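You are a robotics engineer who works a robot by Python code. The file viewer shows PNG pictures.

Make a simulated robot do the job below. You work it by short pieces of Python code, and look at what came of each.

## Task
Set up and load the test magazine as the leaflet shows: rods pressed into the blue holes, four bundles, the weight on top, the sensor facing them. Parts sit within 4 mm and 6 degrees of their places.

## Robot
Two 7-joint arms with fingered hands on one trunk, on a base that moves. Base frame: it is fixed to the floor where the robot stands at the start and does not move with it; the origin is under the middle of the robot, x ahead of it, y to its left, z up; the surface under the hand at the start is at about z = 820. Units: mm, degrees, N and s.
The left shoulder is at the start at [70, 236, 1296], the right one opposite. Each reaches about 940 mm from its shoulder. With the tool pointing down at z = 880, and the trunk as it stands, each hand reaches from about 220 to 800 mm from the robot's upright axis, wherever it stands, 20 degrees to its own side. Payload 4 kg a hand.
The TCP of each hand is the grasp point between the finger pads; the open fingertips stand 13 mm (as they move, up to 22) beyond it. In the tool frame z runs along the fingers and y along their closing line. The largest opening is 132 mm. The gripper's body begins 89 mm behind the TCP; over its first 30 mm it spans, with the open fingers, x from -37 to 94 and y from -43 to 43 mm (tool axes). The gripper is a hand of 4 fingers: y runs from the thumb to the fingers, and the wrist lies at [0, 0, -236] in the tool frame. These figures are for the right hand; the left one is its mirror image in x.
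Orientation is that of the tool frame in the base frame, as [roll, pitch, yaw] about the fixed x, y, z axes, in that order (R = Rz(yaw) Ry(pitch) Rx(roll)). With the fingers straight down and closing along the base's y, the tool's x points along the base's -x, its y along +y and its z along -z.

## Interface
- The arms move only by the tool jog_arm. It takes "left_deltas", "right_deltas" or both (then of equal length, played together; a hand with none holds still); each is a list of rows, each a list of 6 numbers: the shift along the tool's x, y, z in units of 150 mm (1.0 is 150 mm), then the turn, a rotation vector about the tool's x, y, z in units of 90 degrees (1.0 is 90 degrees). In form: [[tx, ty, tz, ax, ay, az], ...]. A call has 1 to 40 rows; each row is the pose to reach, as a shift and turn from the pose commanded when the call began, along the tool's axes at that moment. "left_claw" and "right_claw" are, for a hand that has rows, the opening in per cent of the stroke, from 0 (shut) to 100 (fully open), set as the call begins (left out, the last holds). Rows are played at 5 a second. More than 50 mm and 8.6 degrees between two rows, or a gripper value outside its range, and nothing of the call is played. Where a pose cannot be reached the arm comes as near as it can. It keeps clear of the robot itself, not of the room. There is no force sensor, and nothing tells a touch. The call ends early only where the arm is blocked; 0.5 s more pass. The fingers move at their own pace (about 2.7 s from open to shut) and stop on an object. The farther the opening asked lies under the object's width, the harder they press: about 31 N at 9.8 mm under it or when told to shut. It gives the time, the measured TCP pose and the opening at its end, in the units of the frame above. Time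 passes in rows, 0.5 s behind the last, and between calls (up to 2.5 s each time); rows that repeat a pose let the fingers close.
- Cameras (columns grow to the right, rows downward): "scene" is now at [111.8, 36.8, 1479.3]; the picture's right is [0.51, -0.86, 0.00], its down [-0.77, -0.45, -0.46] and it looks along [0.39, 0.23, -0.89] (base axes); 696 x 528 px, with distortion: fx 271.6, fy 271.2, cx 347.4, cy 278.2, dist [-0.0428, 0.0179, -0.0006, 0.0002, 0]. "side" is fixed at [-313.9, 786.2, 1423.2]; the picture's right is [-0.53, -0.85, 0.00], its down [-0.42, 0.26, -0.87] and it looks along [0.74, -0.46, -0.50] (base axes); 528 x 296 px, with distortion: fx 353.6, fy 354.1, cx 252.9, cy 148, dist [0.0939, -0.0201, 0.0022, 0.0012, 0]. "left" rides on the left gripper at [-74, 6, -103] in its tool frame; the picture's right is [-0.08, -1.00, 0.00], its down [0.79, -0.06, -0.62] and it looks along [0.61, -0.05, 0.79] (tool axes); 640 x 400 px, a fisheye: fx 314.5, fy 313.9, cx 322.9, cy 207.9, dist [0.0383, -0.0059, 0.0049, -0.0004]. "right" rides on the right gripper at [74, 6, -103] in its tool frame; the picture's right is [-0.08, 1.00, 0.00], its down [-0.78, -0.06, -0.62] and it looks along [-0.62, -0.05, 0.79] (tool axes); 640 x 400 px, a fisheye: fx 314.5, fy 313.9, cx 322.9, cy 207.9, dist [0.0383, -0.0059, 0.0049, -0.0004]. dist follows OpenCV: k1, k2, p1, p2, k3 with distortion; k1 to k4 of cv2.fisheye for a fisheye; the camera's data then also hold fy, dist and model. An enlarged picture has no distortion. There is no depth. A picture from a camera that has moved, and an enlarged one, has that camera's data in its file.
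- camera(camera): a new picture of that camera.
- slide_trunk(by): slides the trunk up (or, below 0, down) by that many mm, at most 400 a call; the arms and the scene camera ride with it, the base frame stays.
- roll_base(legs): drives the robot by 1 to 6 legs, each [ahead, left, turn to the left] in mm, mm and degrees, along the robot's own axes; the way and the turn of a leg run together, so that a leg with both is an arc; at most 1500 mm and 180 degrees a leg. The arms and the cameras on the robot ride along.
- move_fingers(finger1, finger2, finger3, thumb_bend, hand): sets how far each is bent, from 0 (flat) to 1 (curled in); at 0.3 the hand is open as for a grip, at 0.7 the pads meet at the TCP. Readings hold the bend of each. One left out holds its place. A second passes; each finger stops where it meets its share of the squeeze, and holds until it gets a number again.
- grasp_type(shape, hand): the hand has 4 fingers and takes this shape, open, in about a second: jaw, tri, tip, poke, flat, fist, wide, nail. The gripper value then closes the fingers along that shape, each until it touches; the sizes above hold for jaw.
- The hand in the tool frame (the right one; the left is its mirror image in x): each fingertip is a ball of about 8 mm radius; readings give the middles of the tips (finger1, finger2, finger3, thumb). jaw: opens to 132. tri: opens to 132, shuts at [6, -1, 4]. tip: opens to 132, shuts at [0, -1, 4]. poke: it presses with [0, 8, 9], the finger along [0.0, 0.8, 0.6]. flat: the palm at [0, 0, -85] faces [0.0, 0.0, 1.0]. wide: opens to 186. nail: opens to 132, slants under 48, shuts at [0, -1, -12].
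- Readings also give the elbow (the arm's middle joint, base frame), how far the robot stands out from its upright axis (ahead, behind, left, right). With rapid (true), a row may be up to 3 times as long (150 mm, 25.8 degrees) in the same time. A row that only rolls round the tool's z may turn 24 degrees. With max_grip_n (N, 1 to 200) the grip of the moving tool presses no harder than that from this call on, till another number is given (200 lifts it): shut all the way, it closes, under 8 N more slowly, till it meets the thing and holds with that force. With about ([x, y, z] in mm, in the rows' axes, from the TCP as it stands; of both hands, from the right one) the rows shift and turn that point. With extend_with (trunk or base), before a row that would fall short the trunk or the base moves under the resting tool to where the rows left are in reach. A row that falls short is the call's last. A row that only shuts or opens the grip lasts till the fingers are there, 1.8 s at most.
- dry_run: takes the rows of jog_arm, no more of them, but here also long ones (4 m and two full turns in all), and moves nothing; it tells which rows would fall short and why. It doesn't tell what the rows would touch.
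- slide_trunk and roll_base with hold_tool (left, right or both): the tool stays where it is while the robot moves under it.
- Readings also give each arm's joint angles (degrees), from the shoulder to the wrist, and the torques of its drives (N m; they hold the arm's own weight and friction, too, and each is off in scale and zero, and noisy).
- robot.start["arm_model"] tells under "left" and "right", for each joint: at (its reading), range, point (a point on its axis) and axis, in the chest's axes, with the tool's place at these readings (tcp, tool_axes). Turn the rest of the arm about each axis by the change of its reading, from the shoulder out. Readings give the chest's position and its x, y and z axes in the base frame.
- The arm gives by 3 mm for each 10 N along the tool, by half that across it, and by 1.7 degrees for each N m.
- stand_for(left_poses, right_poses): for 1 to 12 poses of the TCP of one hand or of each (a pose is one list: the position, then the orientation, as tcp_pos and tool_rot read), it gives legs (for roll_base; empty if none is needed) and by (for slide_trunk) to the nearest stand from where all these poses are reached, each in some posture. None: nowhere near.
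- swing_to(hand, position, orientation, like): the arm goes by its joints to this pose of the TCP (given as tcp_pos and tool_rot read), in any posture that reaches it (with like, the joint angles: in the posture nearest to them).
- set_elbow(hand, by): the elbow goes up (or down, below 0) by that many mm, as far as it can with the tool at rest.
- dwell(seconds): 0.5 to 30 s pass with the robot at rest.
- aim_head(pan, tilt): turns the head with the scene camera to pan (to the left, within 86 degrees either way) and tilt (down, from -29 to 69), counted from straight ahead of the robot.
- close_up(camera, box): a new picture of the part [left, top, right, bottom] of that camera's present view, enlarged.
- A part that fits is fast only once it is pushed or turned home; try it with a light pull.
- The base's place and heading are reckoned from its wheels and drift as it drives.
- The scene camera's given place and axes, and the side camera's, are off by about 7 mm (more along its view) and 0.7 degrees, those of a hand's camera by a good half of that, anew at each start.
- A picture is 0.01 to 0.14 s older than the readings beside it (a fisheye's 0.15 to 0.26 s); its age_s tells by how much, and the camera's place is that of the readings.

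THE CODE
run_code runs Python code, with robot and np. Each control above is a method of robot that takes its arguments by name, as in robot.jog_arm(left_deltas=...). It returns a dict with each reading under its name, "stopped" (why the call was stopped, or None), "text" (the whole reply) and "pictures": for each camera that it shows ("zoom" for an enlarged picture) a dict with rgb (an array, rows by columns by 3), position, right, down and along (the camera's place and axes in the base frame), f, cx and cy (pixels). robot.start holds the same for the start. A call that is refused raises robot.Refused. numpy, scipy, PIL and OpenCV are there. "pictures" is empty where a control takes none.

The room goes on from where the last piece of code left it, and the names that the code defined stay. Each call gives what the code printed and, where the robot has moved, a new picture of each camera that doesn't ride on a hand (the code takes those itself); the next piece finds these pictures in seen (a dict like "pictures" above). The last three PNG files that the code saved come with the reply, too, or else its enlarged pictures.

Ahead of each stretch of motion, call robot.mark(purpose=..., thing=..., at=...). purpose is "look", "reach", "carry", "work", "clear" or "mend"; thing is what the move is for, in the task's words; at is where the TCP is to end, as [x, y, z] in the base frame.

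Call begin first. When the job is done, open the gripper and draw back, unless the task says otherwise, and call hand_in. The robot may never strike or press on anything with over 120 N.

Request:
begin()

```text
The code runs in /workdir/runs/start0.
clock: 0.0
left_tcp_pos: [338.6, 446.3, 1181.7]
left_tool_rot: [180.0, -0.2, -180.0]
left_finger_gap: 131.8
left_shape: jaw
left_bend: [0.3, 0.3, 0.3, 0.3]
left_fingertips: [[-22.9, 73.7, 4.5], [-0.4, 73.9, 5.5], [22.9, 73.8, 4.9], [0.1, -76.6, 4.0]]
left_joint angles: [14.6, 129.4, -3.1, 126.3, -75.6, 38.2, -145.0]
left_joint torques: [5.95, 13.04, 6.12, -5.62, -0.04, 0.12, 0.03]
left_elbow: [43.2, 504.5, 1514.7]
right_tcp_pos: [484.6, 30.6, 1159.2]
right_tool_rot: [-179.8, -0.1, 180.0]
right_finger_gap: 131.7
right_shape: jaw
right_bend: [0.3, 0.3, 0.3, 0.3]
right_fingertips: [[23.2, 73.2, 5.4], [0.1, 74.0, 5.1], [-23.1, 74.1, 5.6], [0.4, -75.2, 4.5]]
right_joint angles: [121.7, 5.9, -99.4, 90.9, -83.7, 31.4, 84.2]
right_joint torques: [21.11, 5.55, 7.42, -3.67, 0.34, -0.08, -0.18]
right_elbow: [369.5, -241.8, 1474.0]
trunk travel left (down, up): [-775.0, 165.0]
robot x, y, heading: [2.2, 1.7, 0.1]
stands out: [531.0, 288.0, 591.0, 305.0]
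chest position: [3.5, 1.5, 1296.4]
chest axes: [[1.0, 0.0, -0.0027], [0.0, 1.0, -0.0017], [0.0027, 0.0017, 1.0]]
head pan, tilt: [30.6, 62.7]
at 0 s; pictures: scene, side
```

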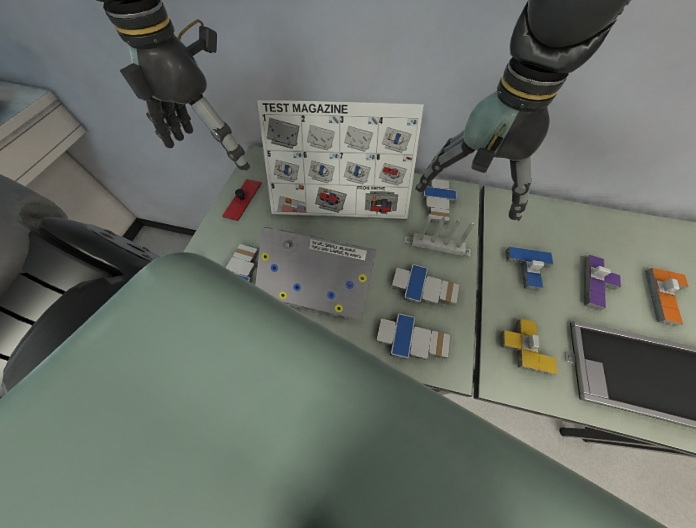

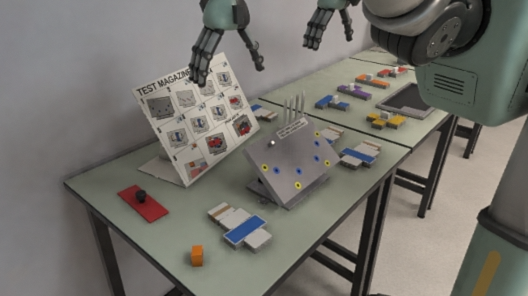

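```python
from PIL import Image
import cv2, json
def save(p,name,scale=1):
    im=Image.fromarray(np.asarray(p['rgb']).astype('uint8'))
    if scale!=1: im=im.resize((int(im.width*scale),int(im.height*scale)),Image.LANCZOS)
    im.save(name)
print(robot.start.keys())
print({k:v for k,v in robot.start['pictures']['scene'].items() if k!='rgb'})
r=robot.close_up(camera='scene',box=[250,90,430,226])
z=r['pictures']['zoom']; print(z['rgb'].shape,{k:v for k,v in z.items() if k!='rgb'})
save(z,'leaf.png',1.5)
print(robot.start['arm_model'])
```

```text
dict_keys(['stopped', 'text', 'clock', 'left_tcp_pos', 'left_tool_rot', 'left_finger_gap', 'left_shape', 'left_bend', 'left_fingertips', 'left_joint angles', 'left_joint torques', 'left_elbow', 'right_tcp_pos', 'right_tool_rot', 'right_finger_gap', 'right_shape', 'right_bend', 'right_fingertips', 'right_joint angles', 'right_joint torques', 'right_elbow', 'trunk travel left (down, up)', 'robot x, y, heading', 'stands out', 'chest position', 'chest axes', 'head pan, tilt', 'pictures', 'arm_model'])
{'position': array([ 111.8,   36.8, 1479.3]), 'right': array([ 5.094e-01, -8.605e-01,  1.000e-04]), 'down': array([-0.7659, -0.4535, -0.4558]), 'along': array([ 0.3923,  0.2321, -0.8901]), 'f': 271.6, 'cx': 347.4, 'cy': 278.2, 'fy': 271.2, 'dist': array([-0.0428,  0.0179, -0.0006,  0.0002,  0.    ]), 'model': 'radial', 'age_s': 0.022}
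(524, 696, 3) {'position': array([ 111.8,   36.8, 1479.3]), 'right': array([ 5.094e-01, -8.605e-01,  1.000e-04]), 'down': array([-0.7659, -0.4535, -0.4558]), 'along': array([ 0.3923,  0.2321, -0.8901]), 'f': 1018.3, 'cx': 376.4, 'cy': 719.9, 'age_s': 0.022}
{'left': {'at': [14.59, 129.41, -3.13, 126.27, -75.64, 38.24, -145.05], 'range': [[-66.0, 170.0], [-23.0, 147.0], [-147.0, 147.0], [2.0, 144.0], [-84.0, 84.0], [-115.0, 115.0], [-172.0, 172.0]], 'point': [[66.6, 160.0, 0.7], [66.6, 233.3, 0.9], [49.7, 313.7, 65.0], [41.1, 502.4, 221.3], [302.4, 402.4, 187.1], [330.5, 442.3, 125.6], [330.8, 442.5, 70.6]], 'axis': [[0.0, -1.0, -0.0017], [0.9671, -0.0004, 0.2545], [0.1616, -0.7716, -0.6152], [0.1436, 0.6352, -0.7589], [-0.4473, -0.6424, -0.6223], [-0.8196, 0.5729, -0.0023], [-0.0044, -0.0022, 1.0]], 'slides': [False, False, False, False, False, False, False], 'tcp': [331.6, 442.8, -110.7], 'tool_axes': [[-1.0, 0.0, -0.0044], [0.0, 1.0, 0.0022], [0.0044, 0.0022, -1.0]]}, 'right': {'at': [121.72, 5.89, -99.36, 90.92, -83.67, 31.36, 84.18], 'range': [[-66.0, 170.0], [-23.0, 147.0], [-147.0, 147.0], [2.0, 144.0], [-84.0, 84.0], [-115.0, 115.0], [-172.0, 172.0]], 'point': [[66.6, -164.5, 0.2], [66.6, -237.8, 0.0], [154.6, -248.5, 54.8], [365.4, -242.9, 179.8], [436.3, 29.8, 170.7], [477.2, 25.8, 103.8], [477.4, 26.0, 48.8]], 'axis': [[0.0, -1.0, -0.0017], [0.5281, 0.0015, -0.8492], [0.8447, -0.1035, 0.5251], [-0.5069, 0.1603, 0.847], [0.8474, -0.0877, 0.5237], [0.1013, 0.9948, 0.0027], [0.0042, 0.0022, -1.0]], 'slides': [False, False, False, False, False, False, False], 'tcp': [478.2, 26.4, -132.5], 'tool_axes': [[-1.0, 0.0, -0.0042], [0.0, 1.0, 0.0022], [0.0042, 0.0022, -1.0]]}}
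at 0 s; pictures: leaf.png
```

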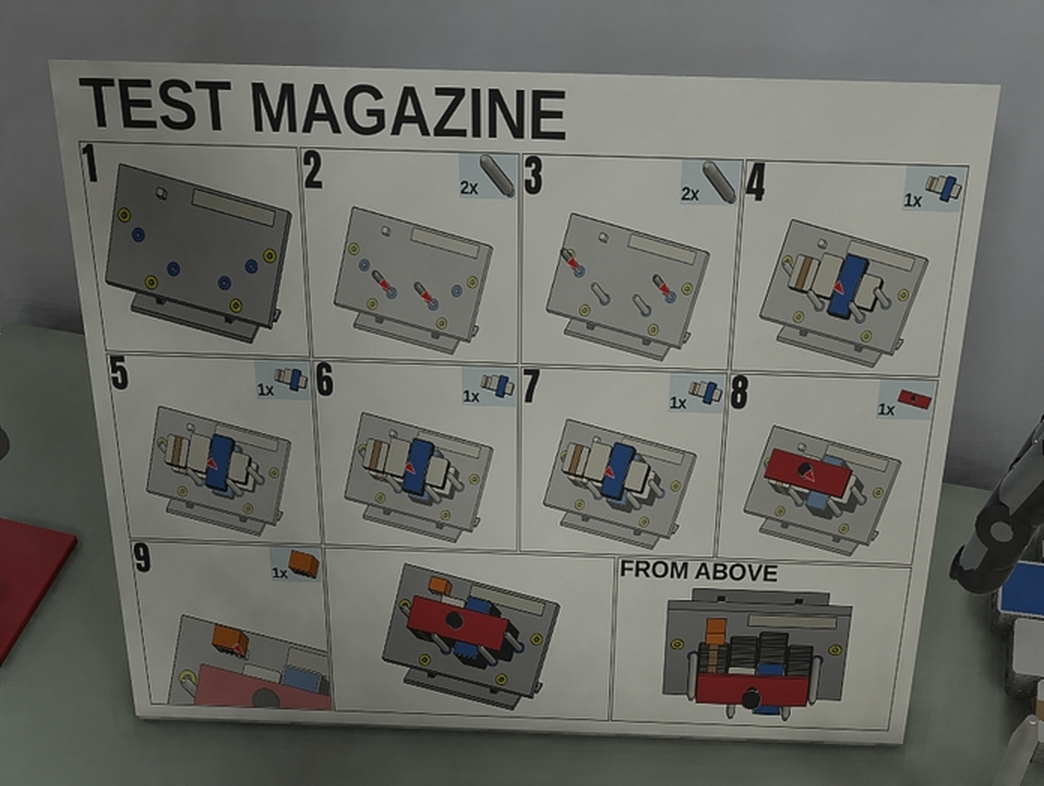

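```python
def zoom(cam,box,name,scale=1.5):
    r=robot.close_up(camera=cam,box=box)
    z=r['pictures']['zoom']; save(z,name,scale); return z
z1=zoom('scene',[260,110,344,173],'a.png',1.7)
z2=zoom('scene',[338,110,422,173],'b.png',1.7)
z3=zoom('scene',[270,160,354,223],'c.png',1.7)
```

```text
at 0 s; pictures: a.png, b.png, c.png
```

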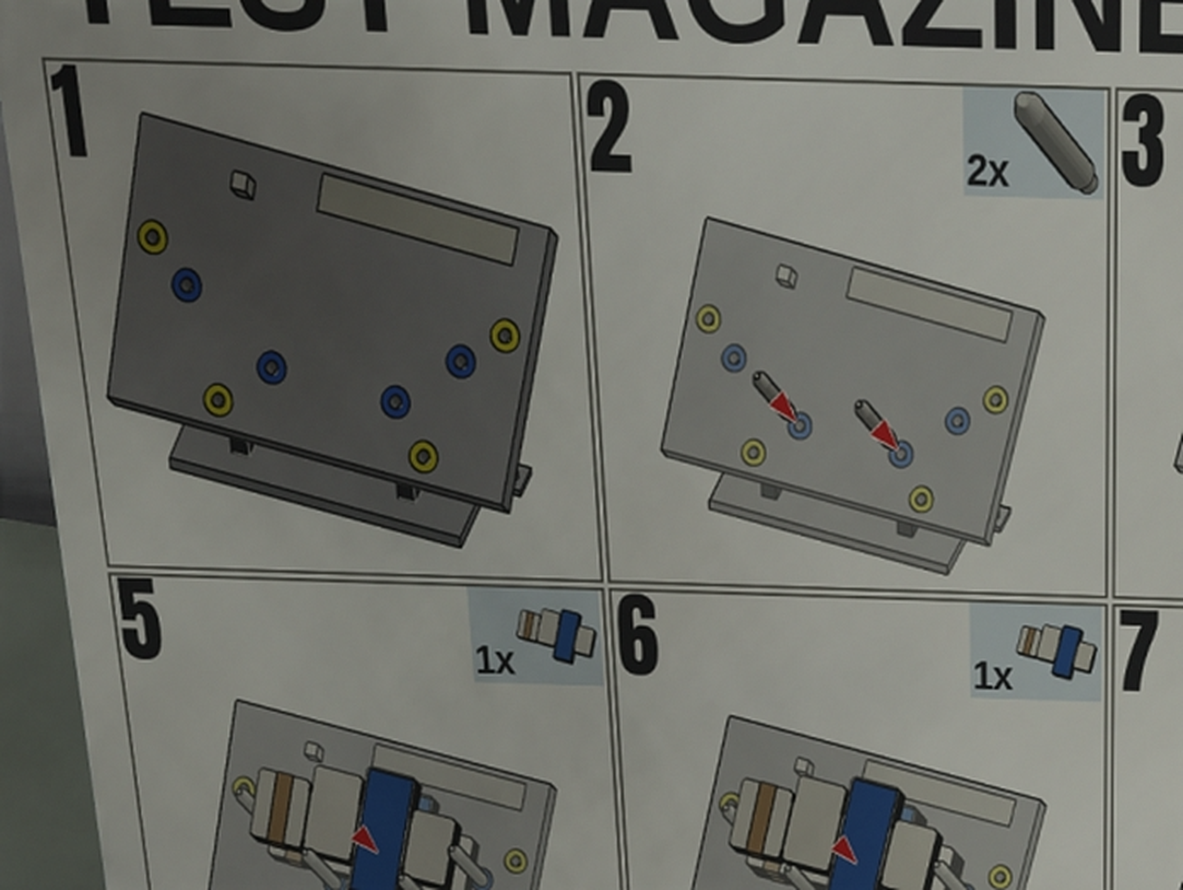

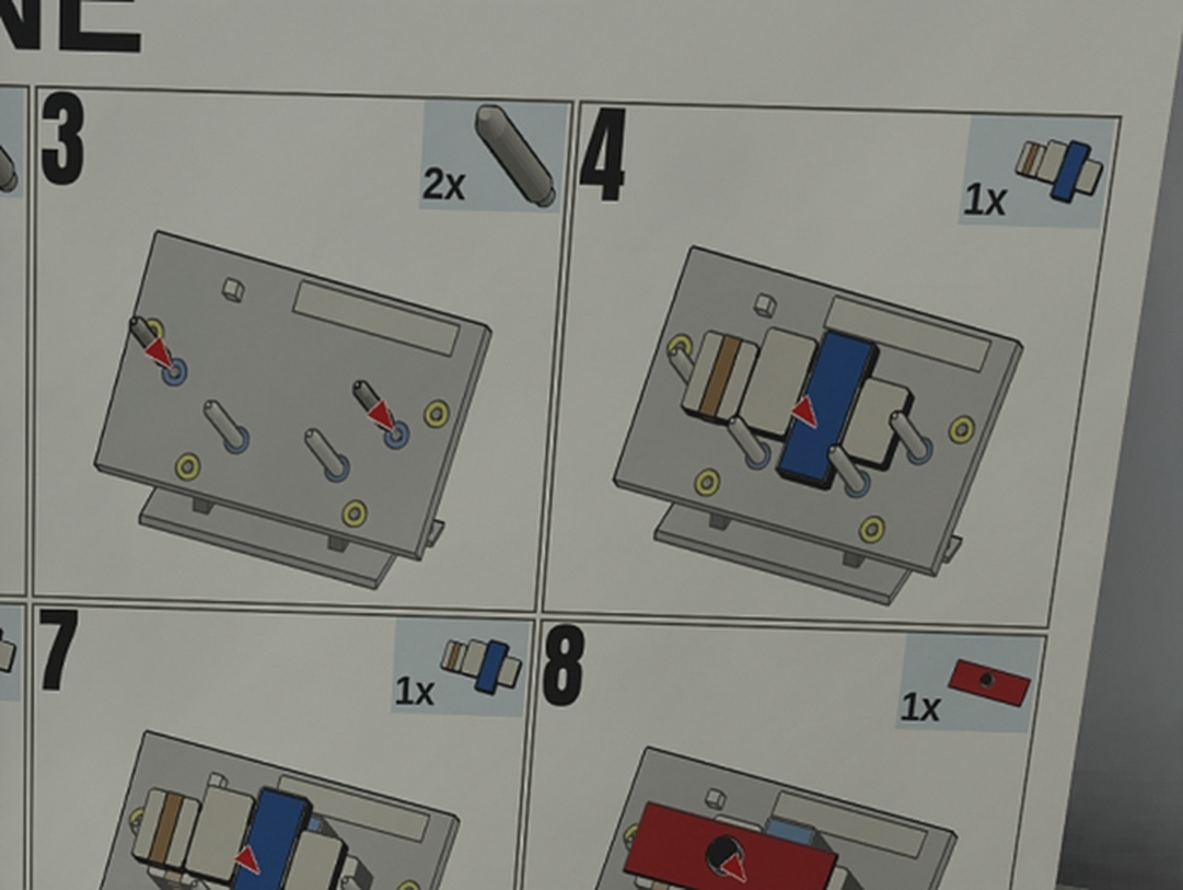

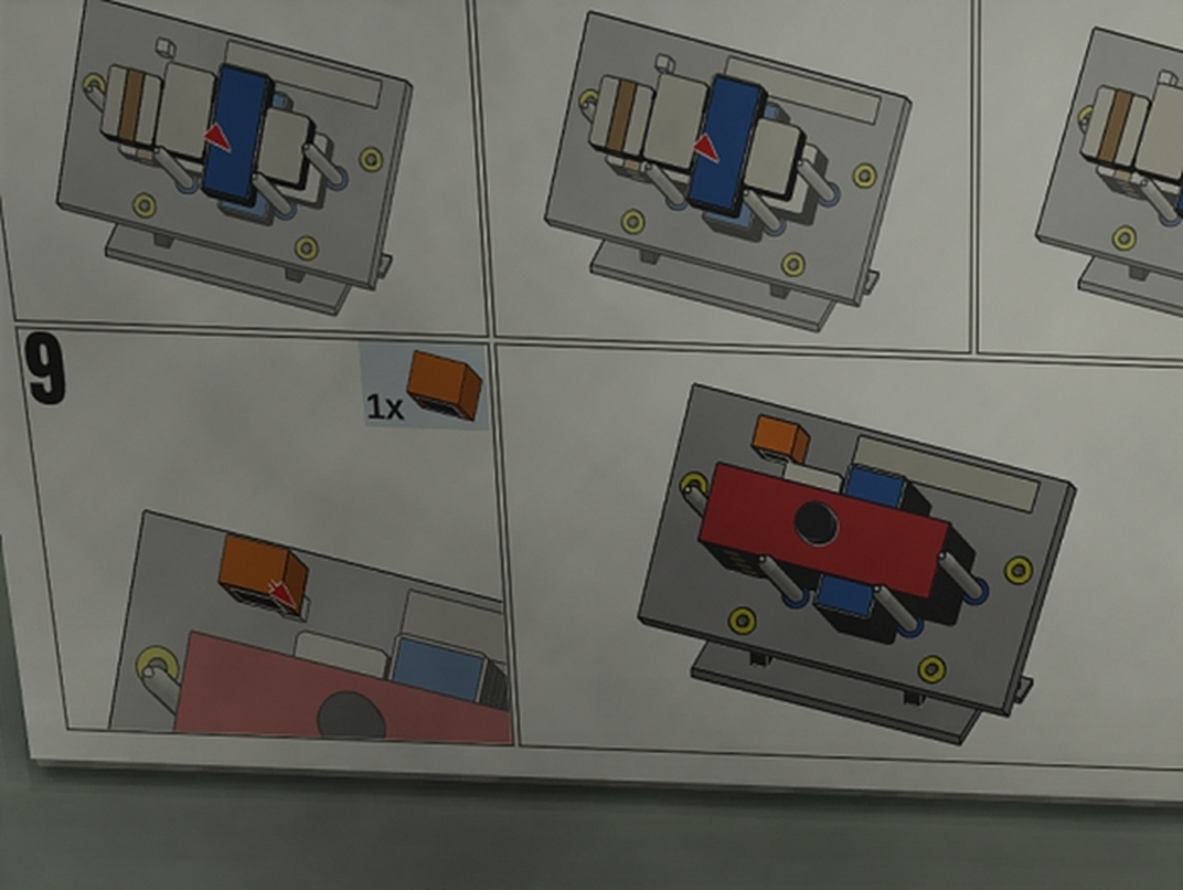

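```python
z1=zoom('scene',[338,165,414,222],'a.png',1.7)
z2=zoom('scene',[245,215,390,325],'b.png',1.7)
z3=zoom('scene',[365,170,500,370],'c.png',1.7)
```

```text
at 0 s; pictures: a.png, b.png, c.png
```

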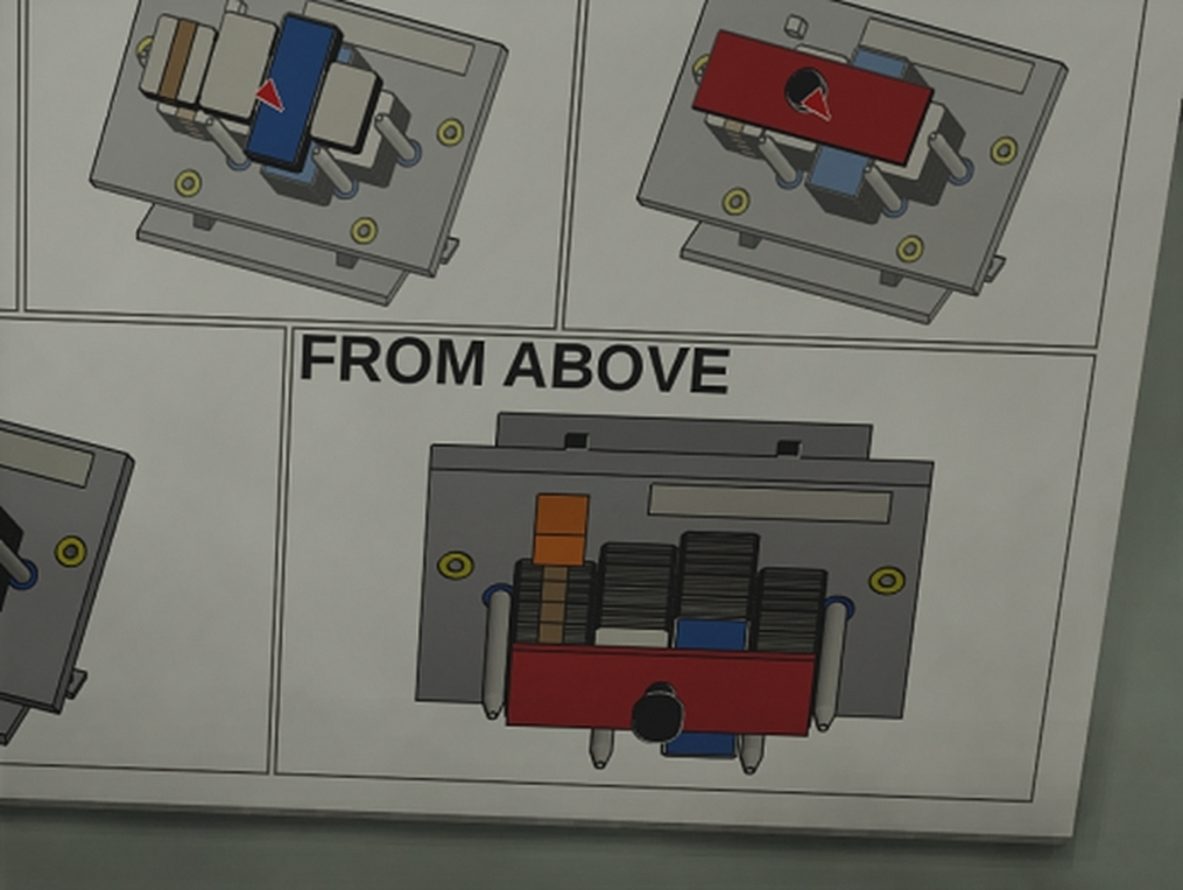

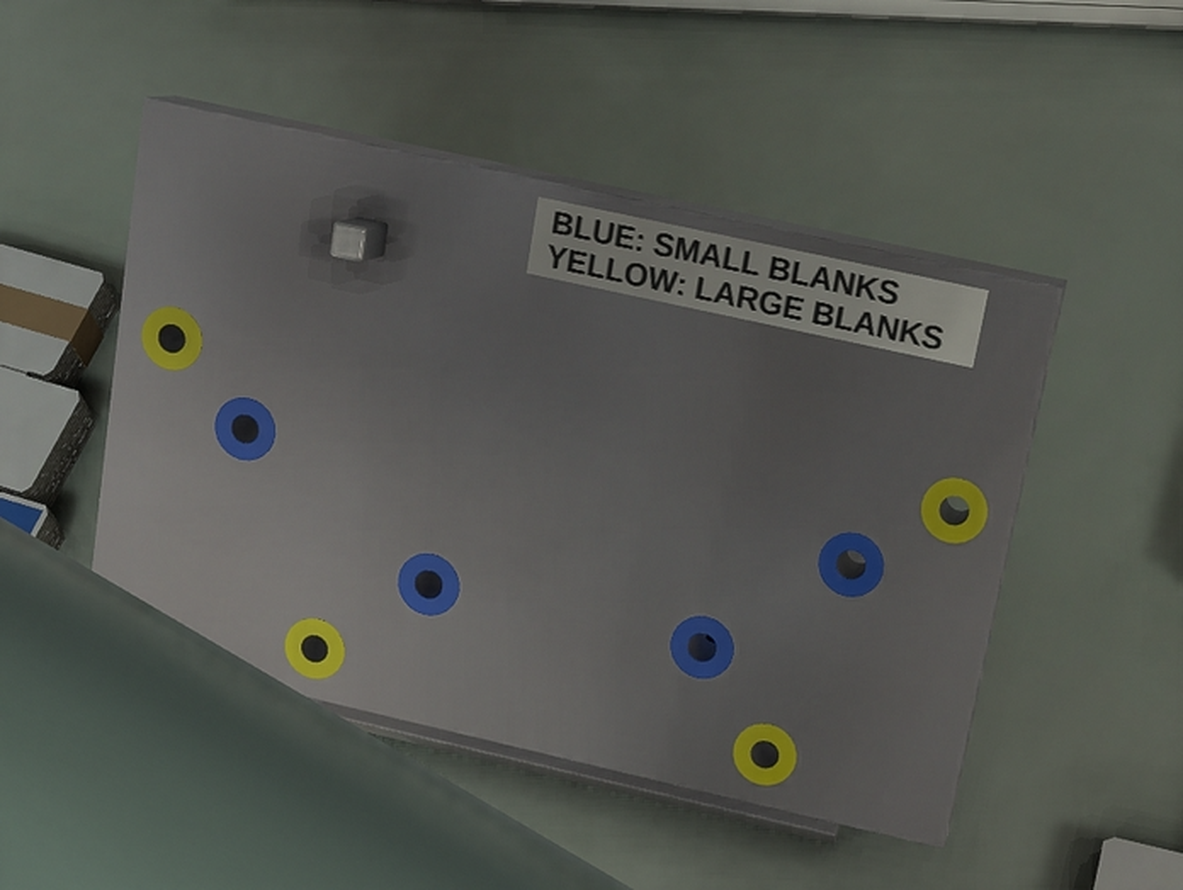

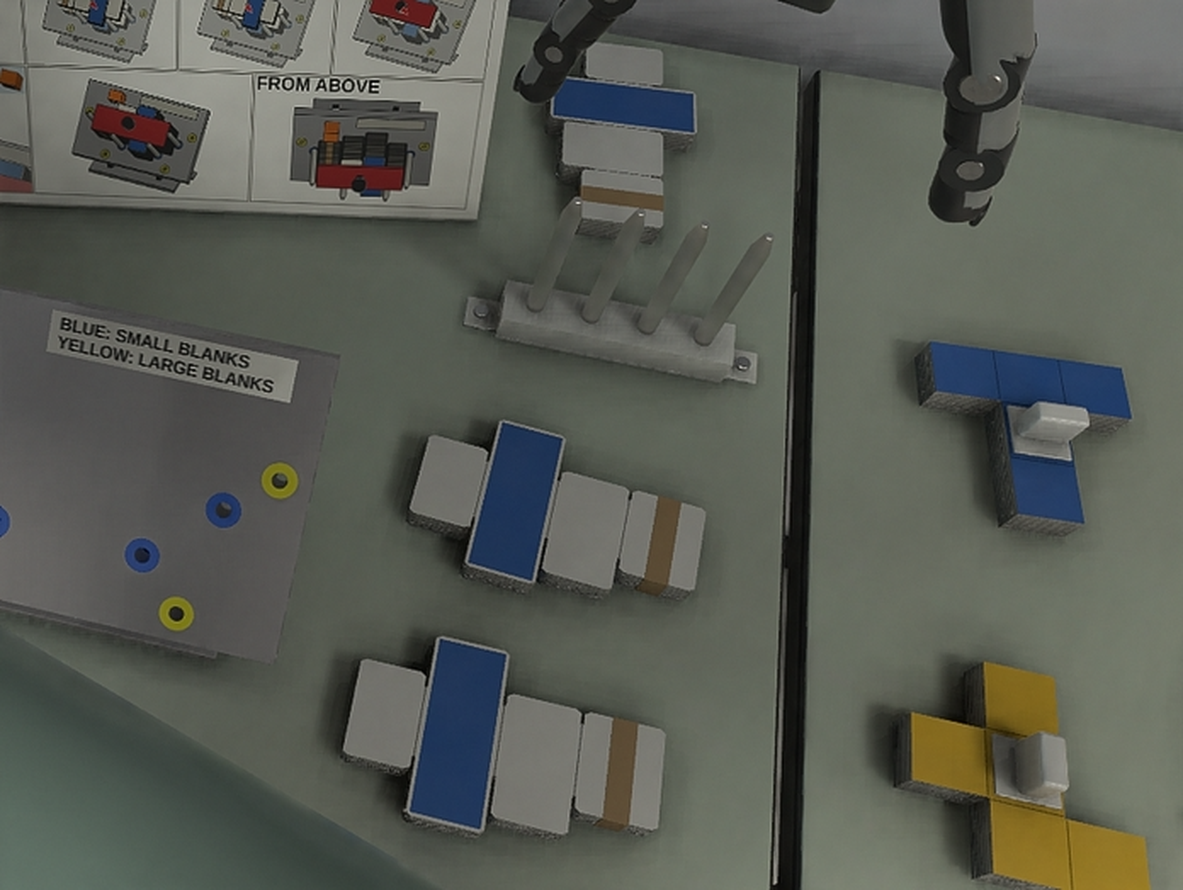

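```python
s1=zoom('side',[225,80,395,215],'a.png',2.2)
s2=zoom('side',[105,170,295,280],'b.png',2.2)
L0=robot.camera(camera='left')['pictures']['left']; R0=robot.camera(camera='right')['pictures']['right']
im=np.vstack([L0['rgb'],R0['rgb']]); Image.fromarray(im).resize((1024,1280),Image.LANCZOS).save('c.png')
print({k:v for k,v in L0.items() if k!='rgb'})
```

```text
{'position': array([ 410.8,  452.1, 1283.7]), 'right': array([ 0.0765, -0.9971,  0.0042]), 'down': array([-0.7845, -0.0576,  0.6174]), 'along': array([-0.6154, -0.0504, -0.7866]), 'f': 314.5, 'cx': 322.9, 'cy': 207.9, 'fy': 313.9, 'dist': array([ 0.0383, -0.0059,  0.0049, -0.0004]), 'model': 'fisheye', 'age_s': 0.21}
at 0 s; pictures: a.png, b.png, c.png
```

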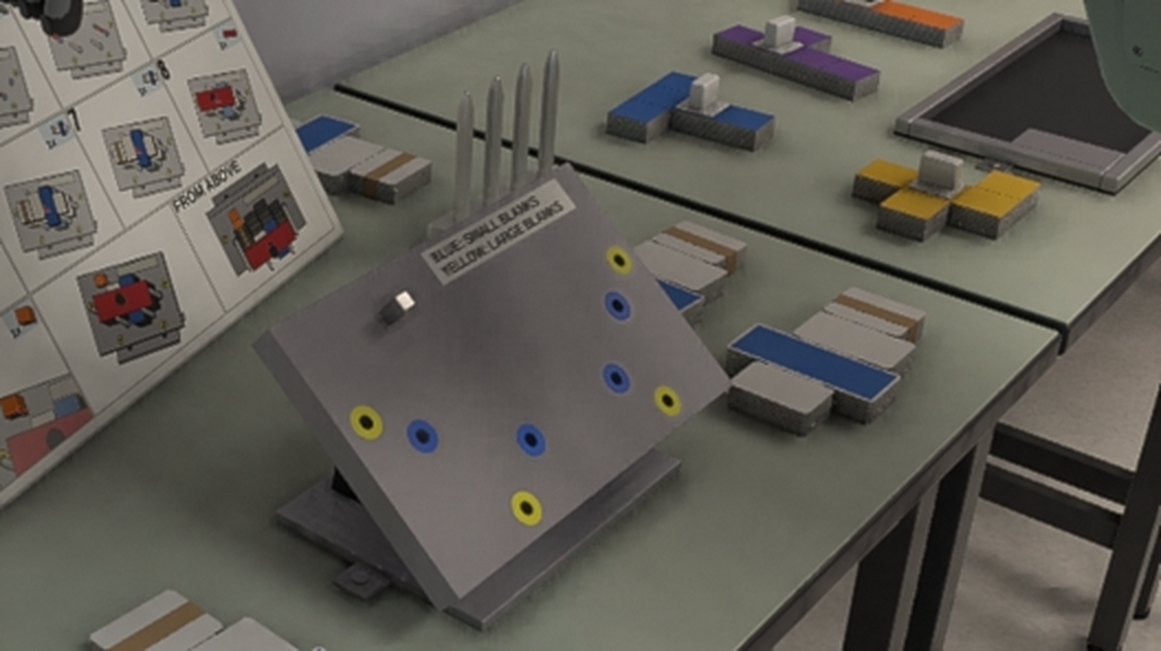

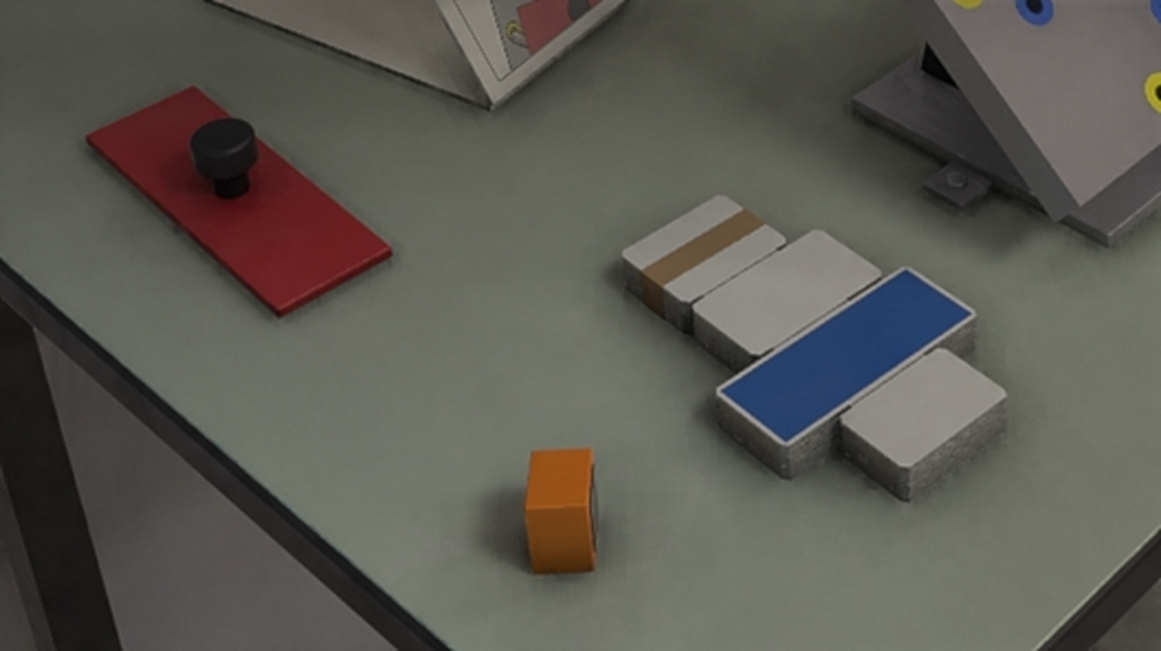

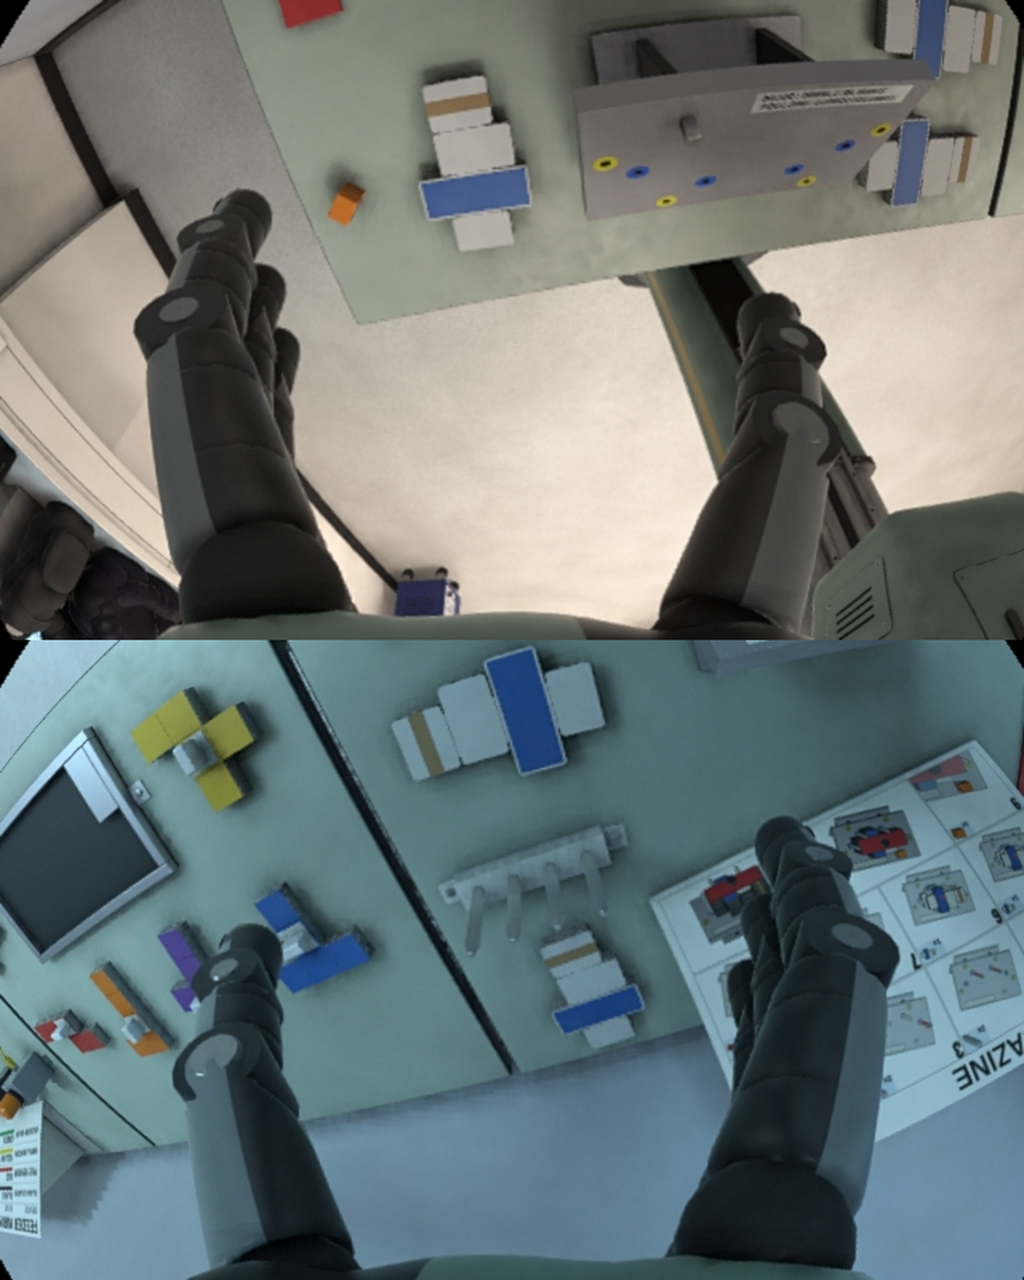

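```python
from scipy.spatial.transform import Rotation as Rot
from scipy.optimize import least_squares
np.set_printoptions(precision=2,suppress=True,linewidth=160)
def axes(p): return np.array([p['right'],p['down'],p['along']],float)
def ray_c(p,uv):
    uv=np.atleast_2d(np.array(uv,float))
    K=np.array([[p['f'],0,p['cx']],[0,p.get('fy',p['f']),p['cy']],[0,0,1.]])
    m=p.get('model')
    if m=='fisheye': n=cv2.fisheye.undistortPoints(uv[:,None,:],K,np.array(p['dist'],float))[:,0]
    elif m=='radial': n=cv2.undistortPoints(uv[:,None,:],K,np.array(p['dist'],float))[:,0]
    else: n=(uv-[p['cx'],p['cy']])/p['f']
    d=np.c_[n,np.ones(len(n))]; return d/np.linalg.norm(d,axis=1)[:,None]
def ray(p,uv): return ray_c(p,uv)@axes(p)
def proj(p,X):
    X=np.atleast_2d(np.array(X,float)); c=(X-p['position'])@axes(p).T
    K=np.array([[p['f'],0,p['cx']],[0,p.get('fy',p['f']),p['cy']],[0,0,1.]])
    m=p.get('model')
    if m=='fisheye': return cv2.fisheye.projectPoints(c[:,None,:].copy(),np.zeros(3),np.zeros(3),K,np.array(p['dist'],float))[0][:,0]
    if m=='radial': return cv2.projectPoints(c,np.zeros(3),np.zeros(3),K,np.array(p['dist'],float))[0][:,0]
    return c[:,:2]/c[:,2:]*p['f']+[p['cx'],p['cy']]
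def onplane(p,uv,z=None,n=(0,0,1),o=None):
    d=ray(p,uv); n=np.array(n,float); o=np.array([0,0,z]) if o is None else np.array(o)
    t=((o-p['position'])@n)/(d@n); return p['position']+d*t[:,None]
def tri(obs):
    A=np.zeros((3,3));b=np.zeros(3);rs=[]
    for p,uv in obs:
        d=ray(p,uv)[0];M=np.eye(3)-np.outer(d,d);A+=M;b+=M@p['position'];rs.append((M,p['position']))
    X=np.linalg.solve(A,b); return X,[round(float(np.linalg.norm(M@(X-o))),2) for M,o in rs]
def Z(cam,box): return robot.close_up(camera=cam,box=box)['pictures']['zoom']
Lp=Z('left',[350,10,600,166]); save(Lp,'a.png',2)
Rr=Z('right',[235,90,435,260]); save(Rr,'b.png',2)
Lb=Z('left',[180,30,360,170]); save(Lb,'c.png',2)
for p in (Lp,Rr,Lb): print(p['rgb'].shape,{k:v for k,v in p.items() if k!='rgb'})
```

```text
(640, 640, 3) {'position': array([ 410.8,  452.1, 1283.7]), 'right': array([ 0.08, -1.  ,  0.  ]), 'down': array([-0.78, -0.06,  0.62]), 'along': array([-0.62, -0.05, -0.79]), 'f': 491.1, 'cx': -42.7, 'cy': 597.0, 'age_s': 0.21}
(640, 640, 3) {'position': array([ 410. ,   36.7, 1264.7]), 'right': array([ 0.08,  1.  , -0.  ]), 'down': array([ 0.79, -0.06,  0.62]), 'along': array([ 0.61, -0.05, -0.79]), 'f': 932.6, 'cx': 278.6, 'cy': 429.2, 'age_s': 0.156}
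(640, 640, 3) {'position': array([ 410.8,  452.1, 1283.7]), 'right': array([ 0.08, -1.  ,  0.  ]), 'down': array([-0.78, -0.06,  0.62]), 'along': array([-0.62, -0.05, -0.79]), 'f': 951.8, 'cx': 514.8, 'cy': 699.0, 'age_s': 0.21}
at 0 s; pictures: a.png, b.png, c.png
```

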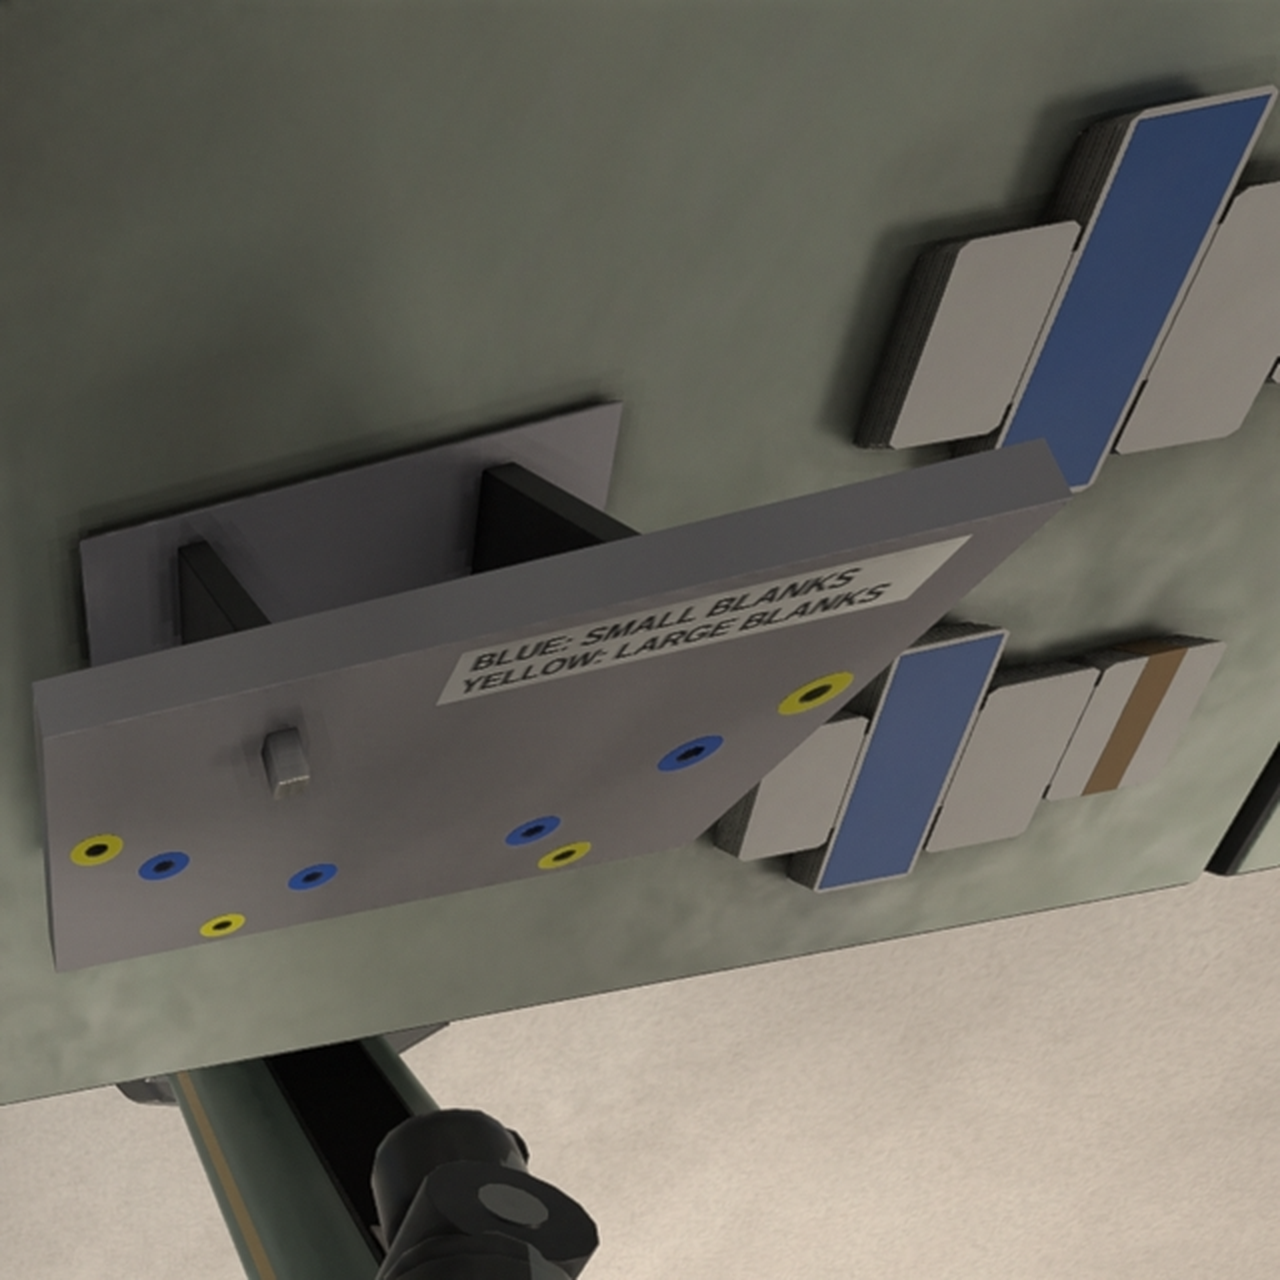

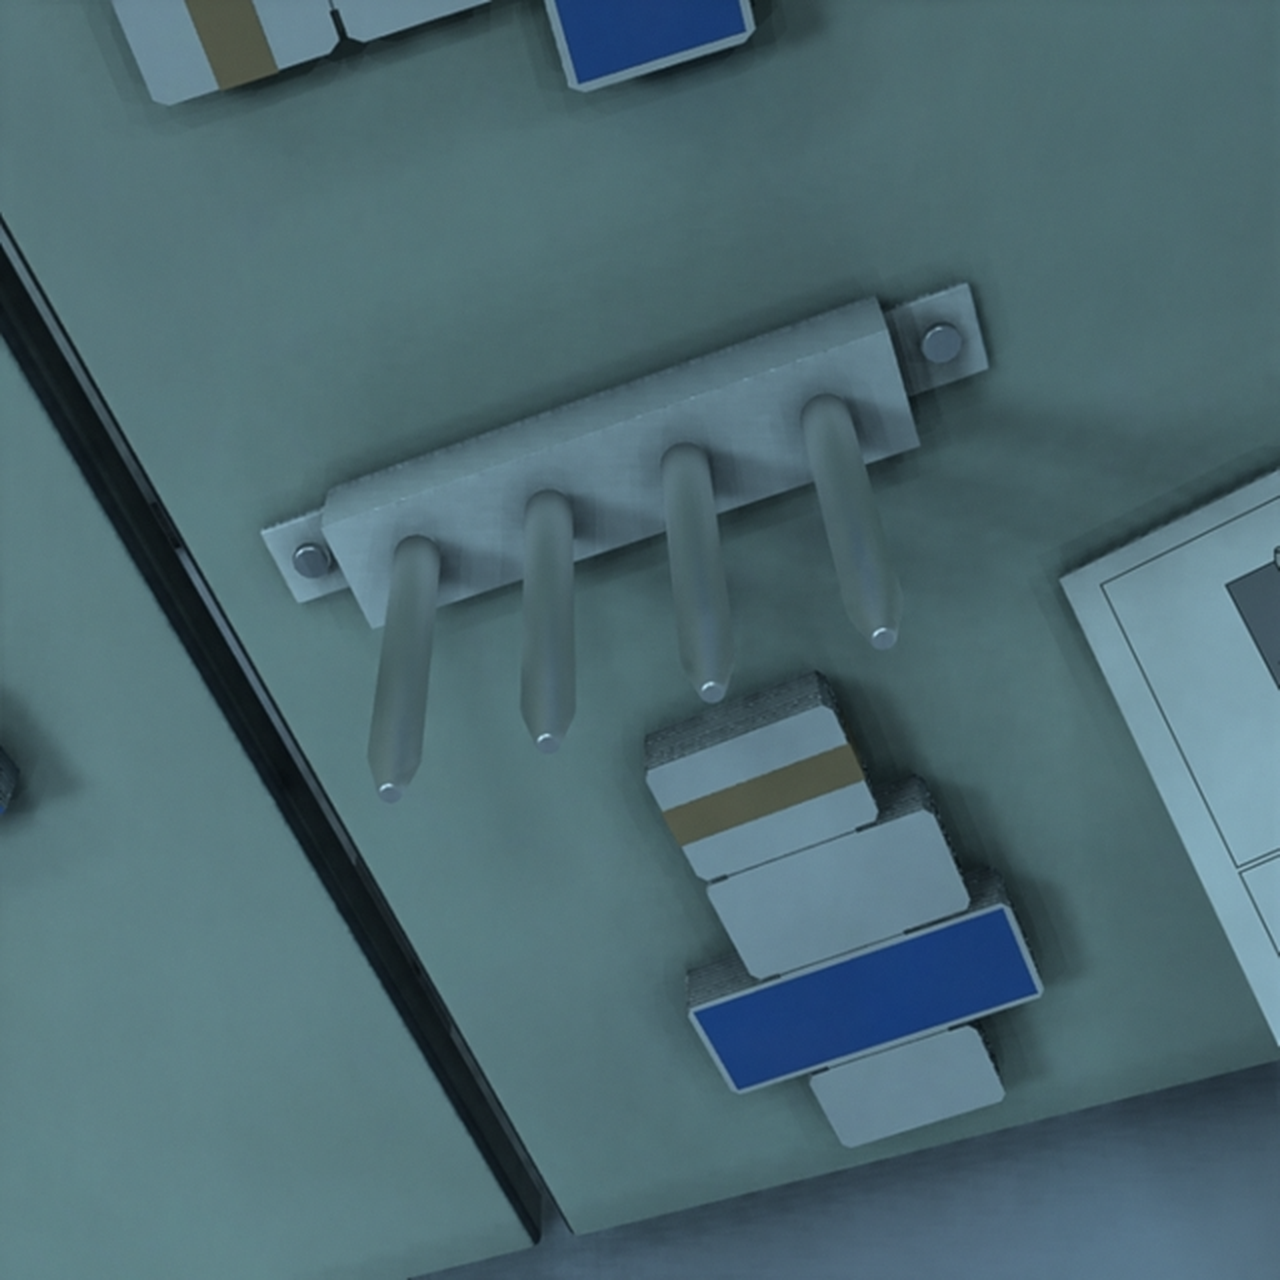

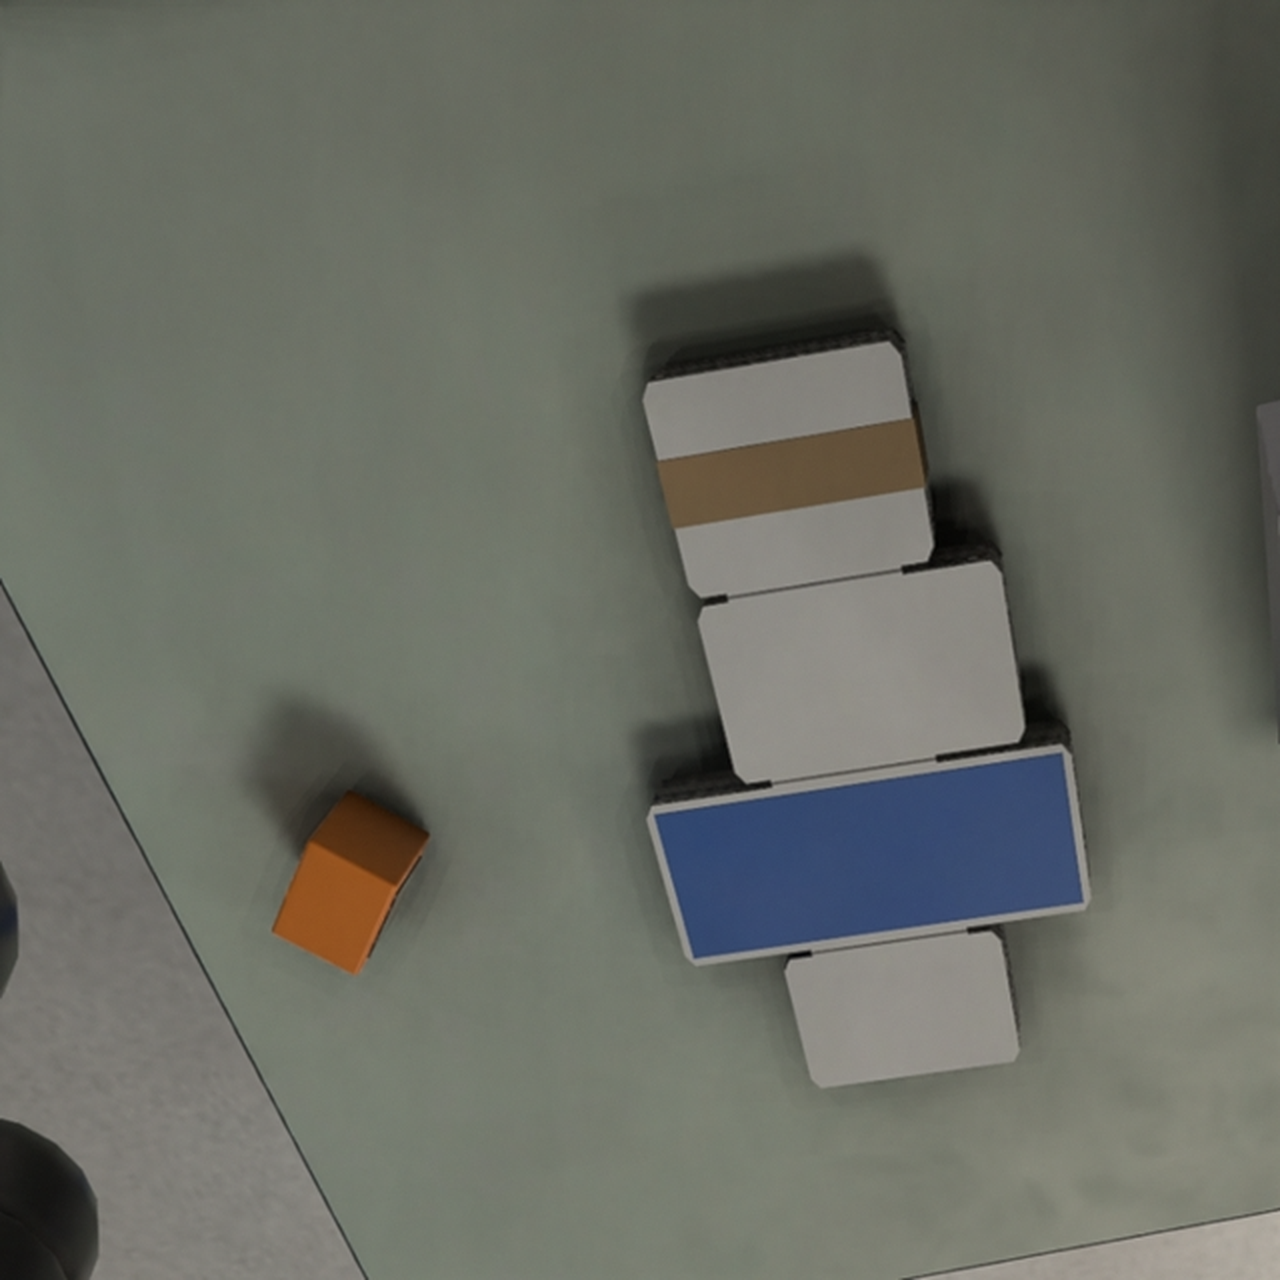

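```python
def up(p,s=4):
    return cv2.resize(np.asarray(p['rgb']).astype(np.float32),None,fx=s,fy=s,interpolation=cv2.INTER_CUBIC)
def score(im,kind):
    r,g,b=im[...,0],im[...,1],im[...,2]
    if kind=='blue': return (b-r)/(r+g+b+30)*3
    if kind=='yellow': return ((r+g)/2-b)/(r+g+b+30)*3
    if kind=='red': return (r-g)/(r+g+b+30)*3
def blobs(p,kind,th,amin=30,s=4):
    im=up(p,s); sc=cv2.GaussianBlur(score(im,kind),(0,0),1.5); m=(sc>th).astype('uint8')
    cs,_=cv2.findContours(m,cv2.RETR_EXTERNAL,cv2.CHAIN_APPROX_NONE)
    return [ (c[:,0].astype(float)+0.5)/s-0.5 for c in cs if cv2.contourArea(c)>amin*s*s]
def ell(c):
    (x,y),(a,b),t=cv2.fitEllipse(c.astype(np.float32)); return np.array([x,y]),a,b
def quad(c):
    c32=c.astype(np.float32); h=cv2.convexHull(c32)
    for e in np.linspace(0.005,0.1,40):
        q=cv2.approxPolyDP(h,e*cv2.arcLength(h,True),True)[:,0]
        if len(q)==4: break
    if len(q)!=4: return None
    ls=[]
    for i in range(4):
        a,b=q[i],q[(i+1)%4]; d=(b-a); L=np.linalg.norm(d); d=d/L; n=np.array([-d[1],d[0]])
        t=(c-a)@d; k=(t>0.15*L)&(t<0.85*L)&(abs((c-a)@n)<3)
        pts=c[k]; 
        if len(pts)<5: return None
        m=pts.mean(0); v=np.linalg.svd(pts-m)[2][1]; ls.append((v,v@m))
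    return np.array([np.linalg.solve(np.array([ls[i-1][0],ls[i][0]]),[ls[i-1][1],ls[i][1]]) for i in range(4)])
Sp=Z('scene',[245,215,390,325]); Dp=Z('side',[240,110,345,205]); Lp=Z('left',[355,50,570,140])
for nm,p in (('scene',Sp),('side',Dp),('left',Lp)):
    for kind,th in (('blue',0.35),('yellow',0.4)):
        for c in blobs(p,kind,th,20):
            e=ell(c); print(nm,kind,e[0],round(e[1],1),round(e[2],1))
save(Dp,'a.png',2); save(Lp,'b.png',2)
```

```text
scene blue [412.63 380.7 ] 36.0 38.1
scene blue [251.77 343.61] 34.7 37.5
scene blue [500.25 331.98] 37.6 38.9
scene blue [ 11.49 302.87] 15.1 28.4
scene blue [143.79 252.03] 34.4 37.9
scene yellow [449.5  443.83] 36.2 38.5
scene yellow [184.71 381.41] 33.9 37.2
scene yellow [560.98 300.17] 38.8 39.8
scene yellow [ 47.88 196.97] 8.7 23.9
scene yellow [100.68 198.84] 34.5 38.2
side blue [283.91 190.18] 16.0 22.4
side blue [214.14 188.  ] 17.1 22.9
side blue [338.96 150.62] 13.8 20.6
side blue [468.37 140.57] 20.3 134.3
side blue [ 29.87 110.79] 6.4 9.0
side blue [339.69 103.75] 12.4 19.2
side blue [379.71  97.6 ] 11.5 26.8
side blue [23.01 87.14] 5.6 8.8
side blue [115.75  51.96] 4.7 8.0
side blue [141.61   1.33] 4.3 11.5
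side blue [33.89  7.39] 6.5 17.3
side yellow [281.15 234.25] 17.5 23.6
side yellow [177.82 178.97] 18.2 23.6
side yellow [372.07 165.09] 13.9 20.8
side yellow [ 20.21 100.85] 18.0 44.0
side yellow [ 6.86 87.42] 7.8 8.5
side yellow [340.88  74.49] 12.5 19.2
side yellow [115.25  64.62] 14.3 43.2
side yellow [93.86 48.41] 6.4 15.5
side yellow [514.74  25.31] 27.3 39.5
left blue [198.34 405.56] 13.6 34.6
left blue [ 98.51 398.32] 15.9 34.8
left blue [346.15 374.74] 12.6 39.0
left blue [451.89 322.62] 13.9 47.2
left blue [585.57 301.81] 5.6 10.0
left blue [593.25 337.94] 54.9 176.7
left yellow [137.68 438.01] 12.8 31.4
left yellow [367.14 391.01] 11.9 38.0
left yellow [ 53.26 387.33] 18.6 36.6
left yellow [535.85 282.05] 16.0 55.9
at 0 s; pictures: a.png, b.png
```

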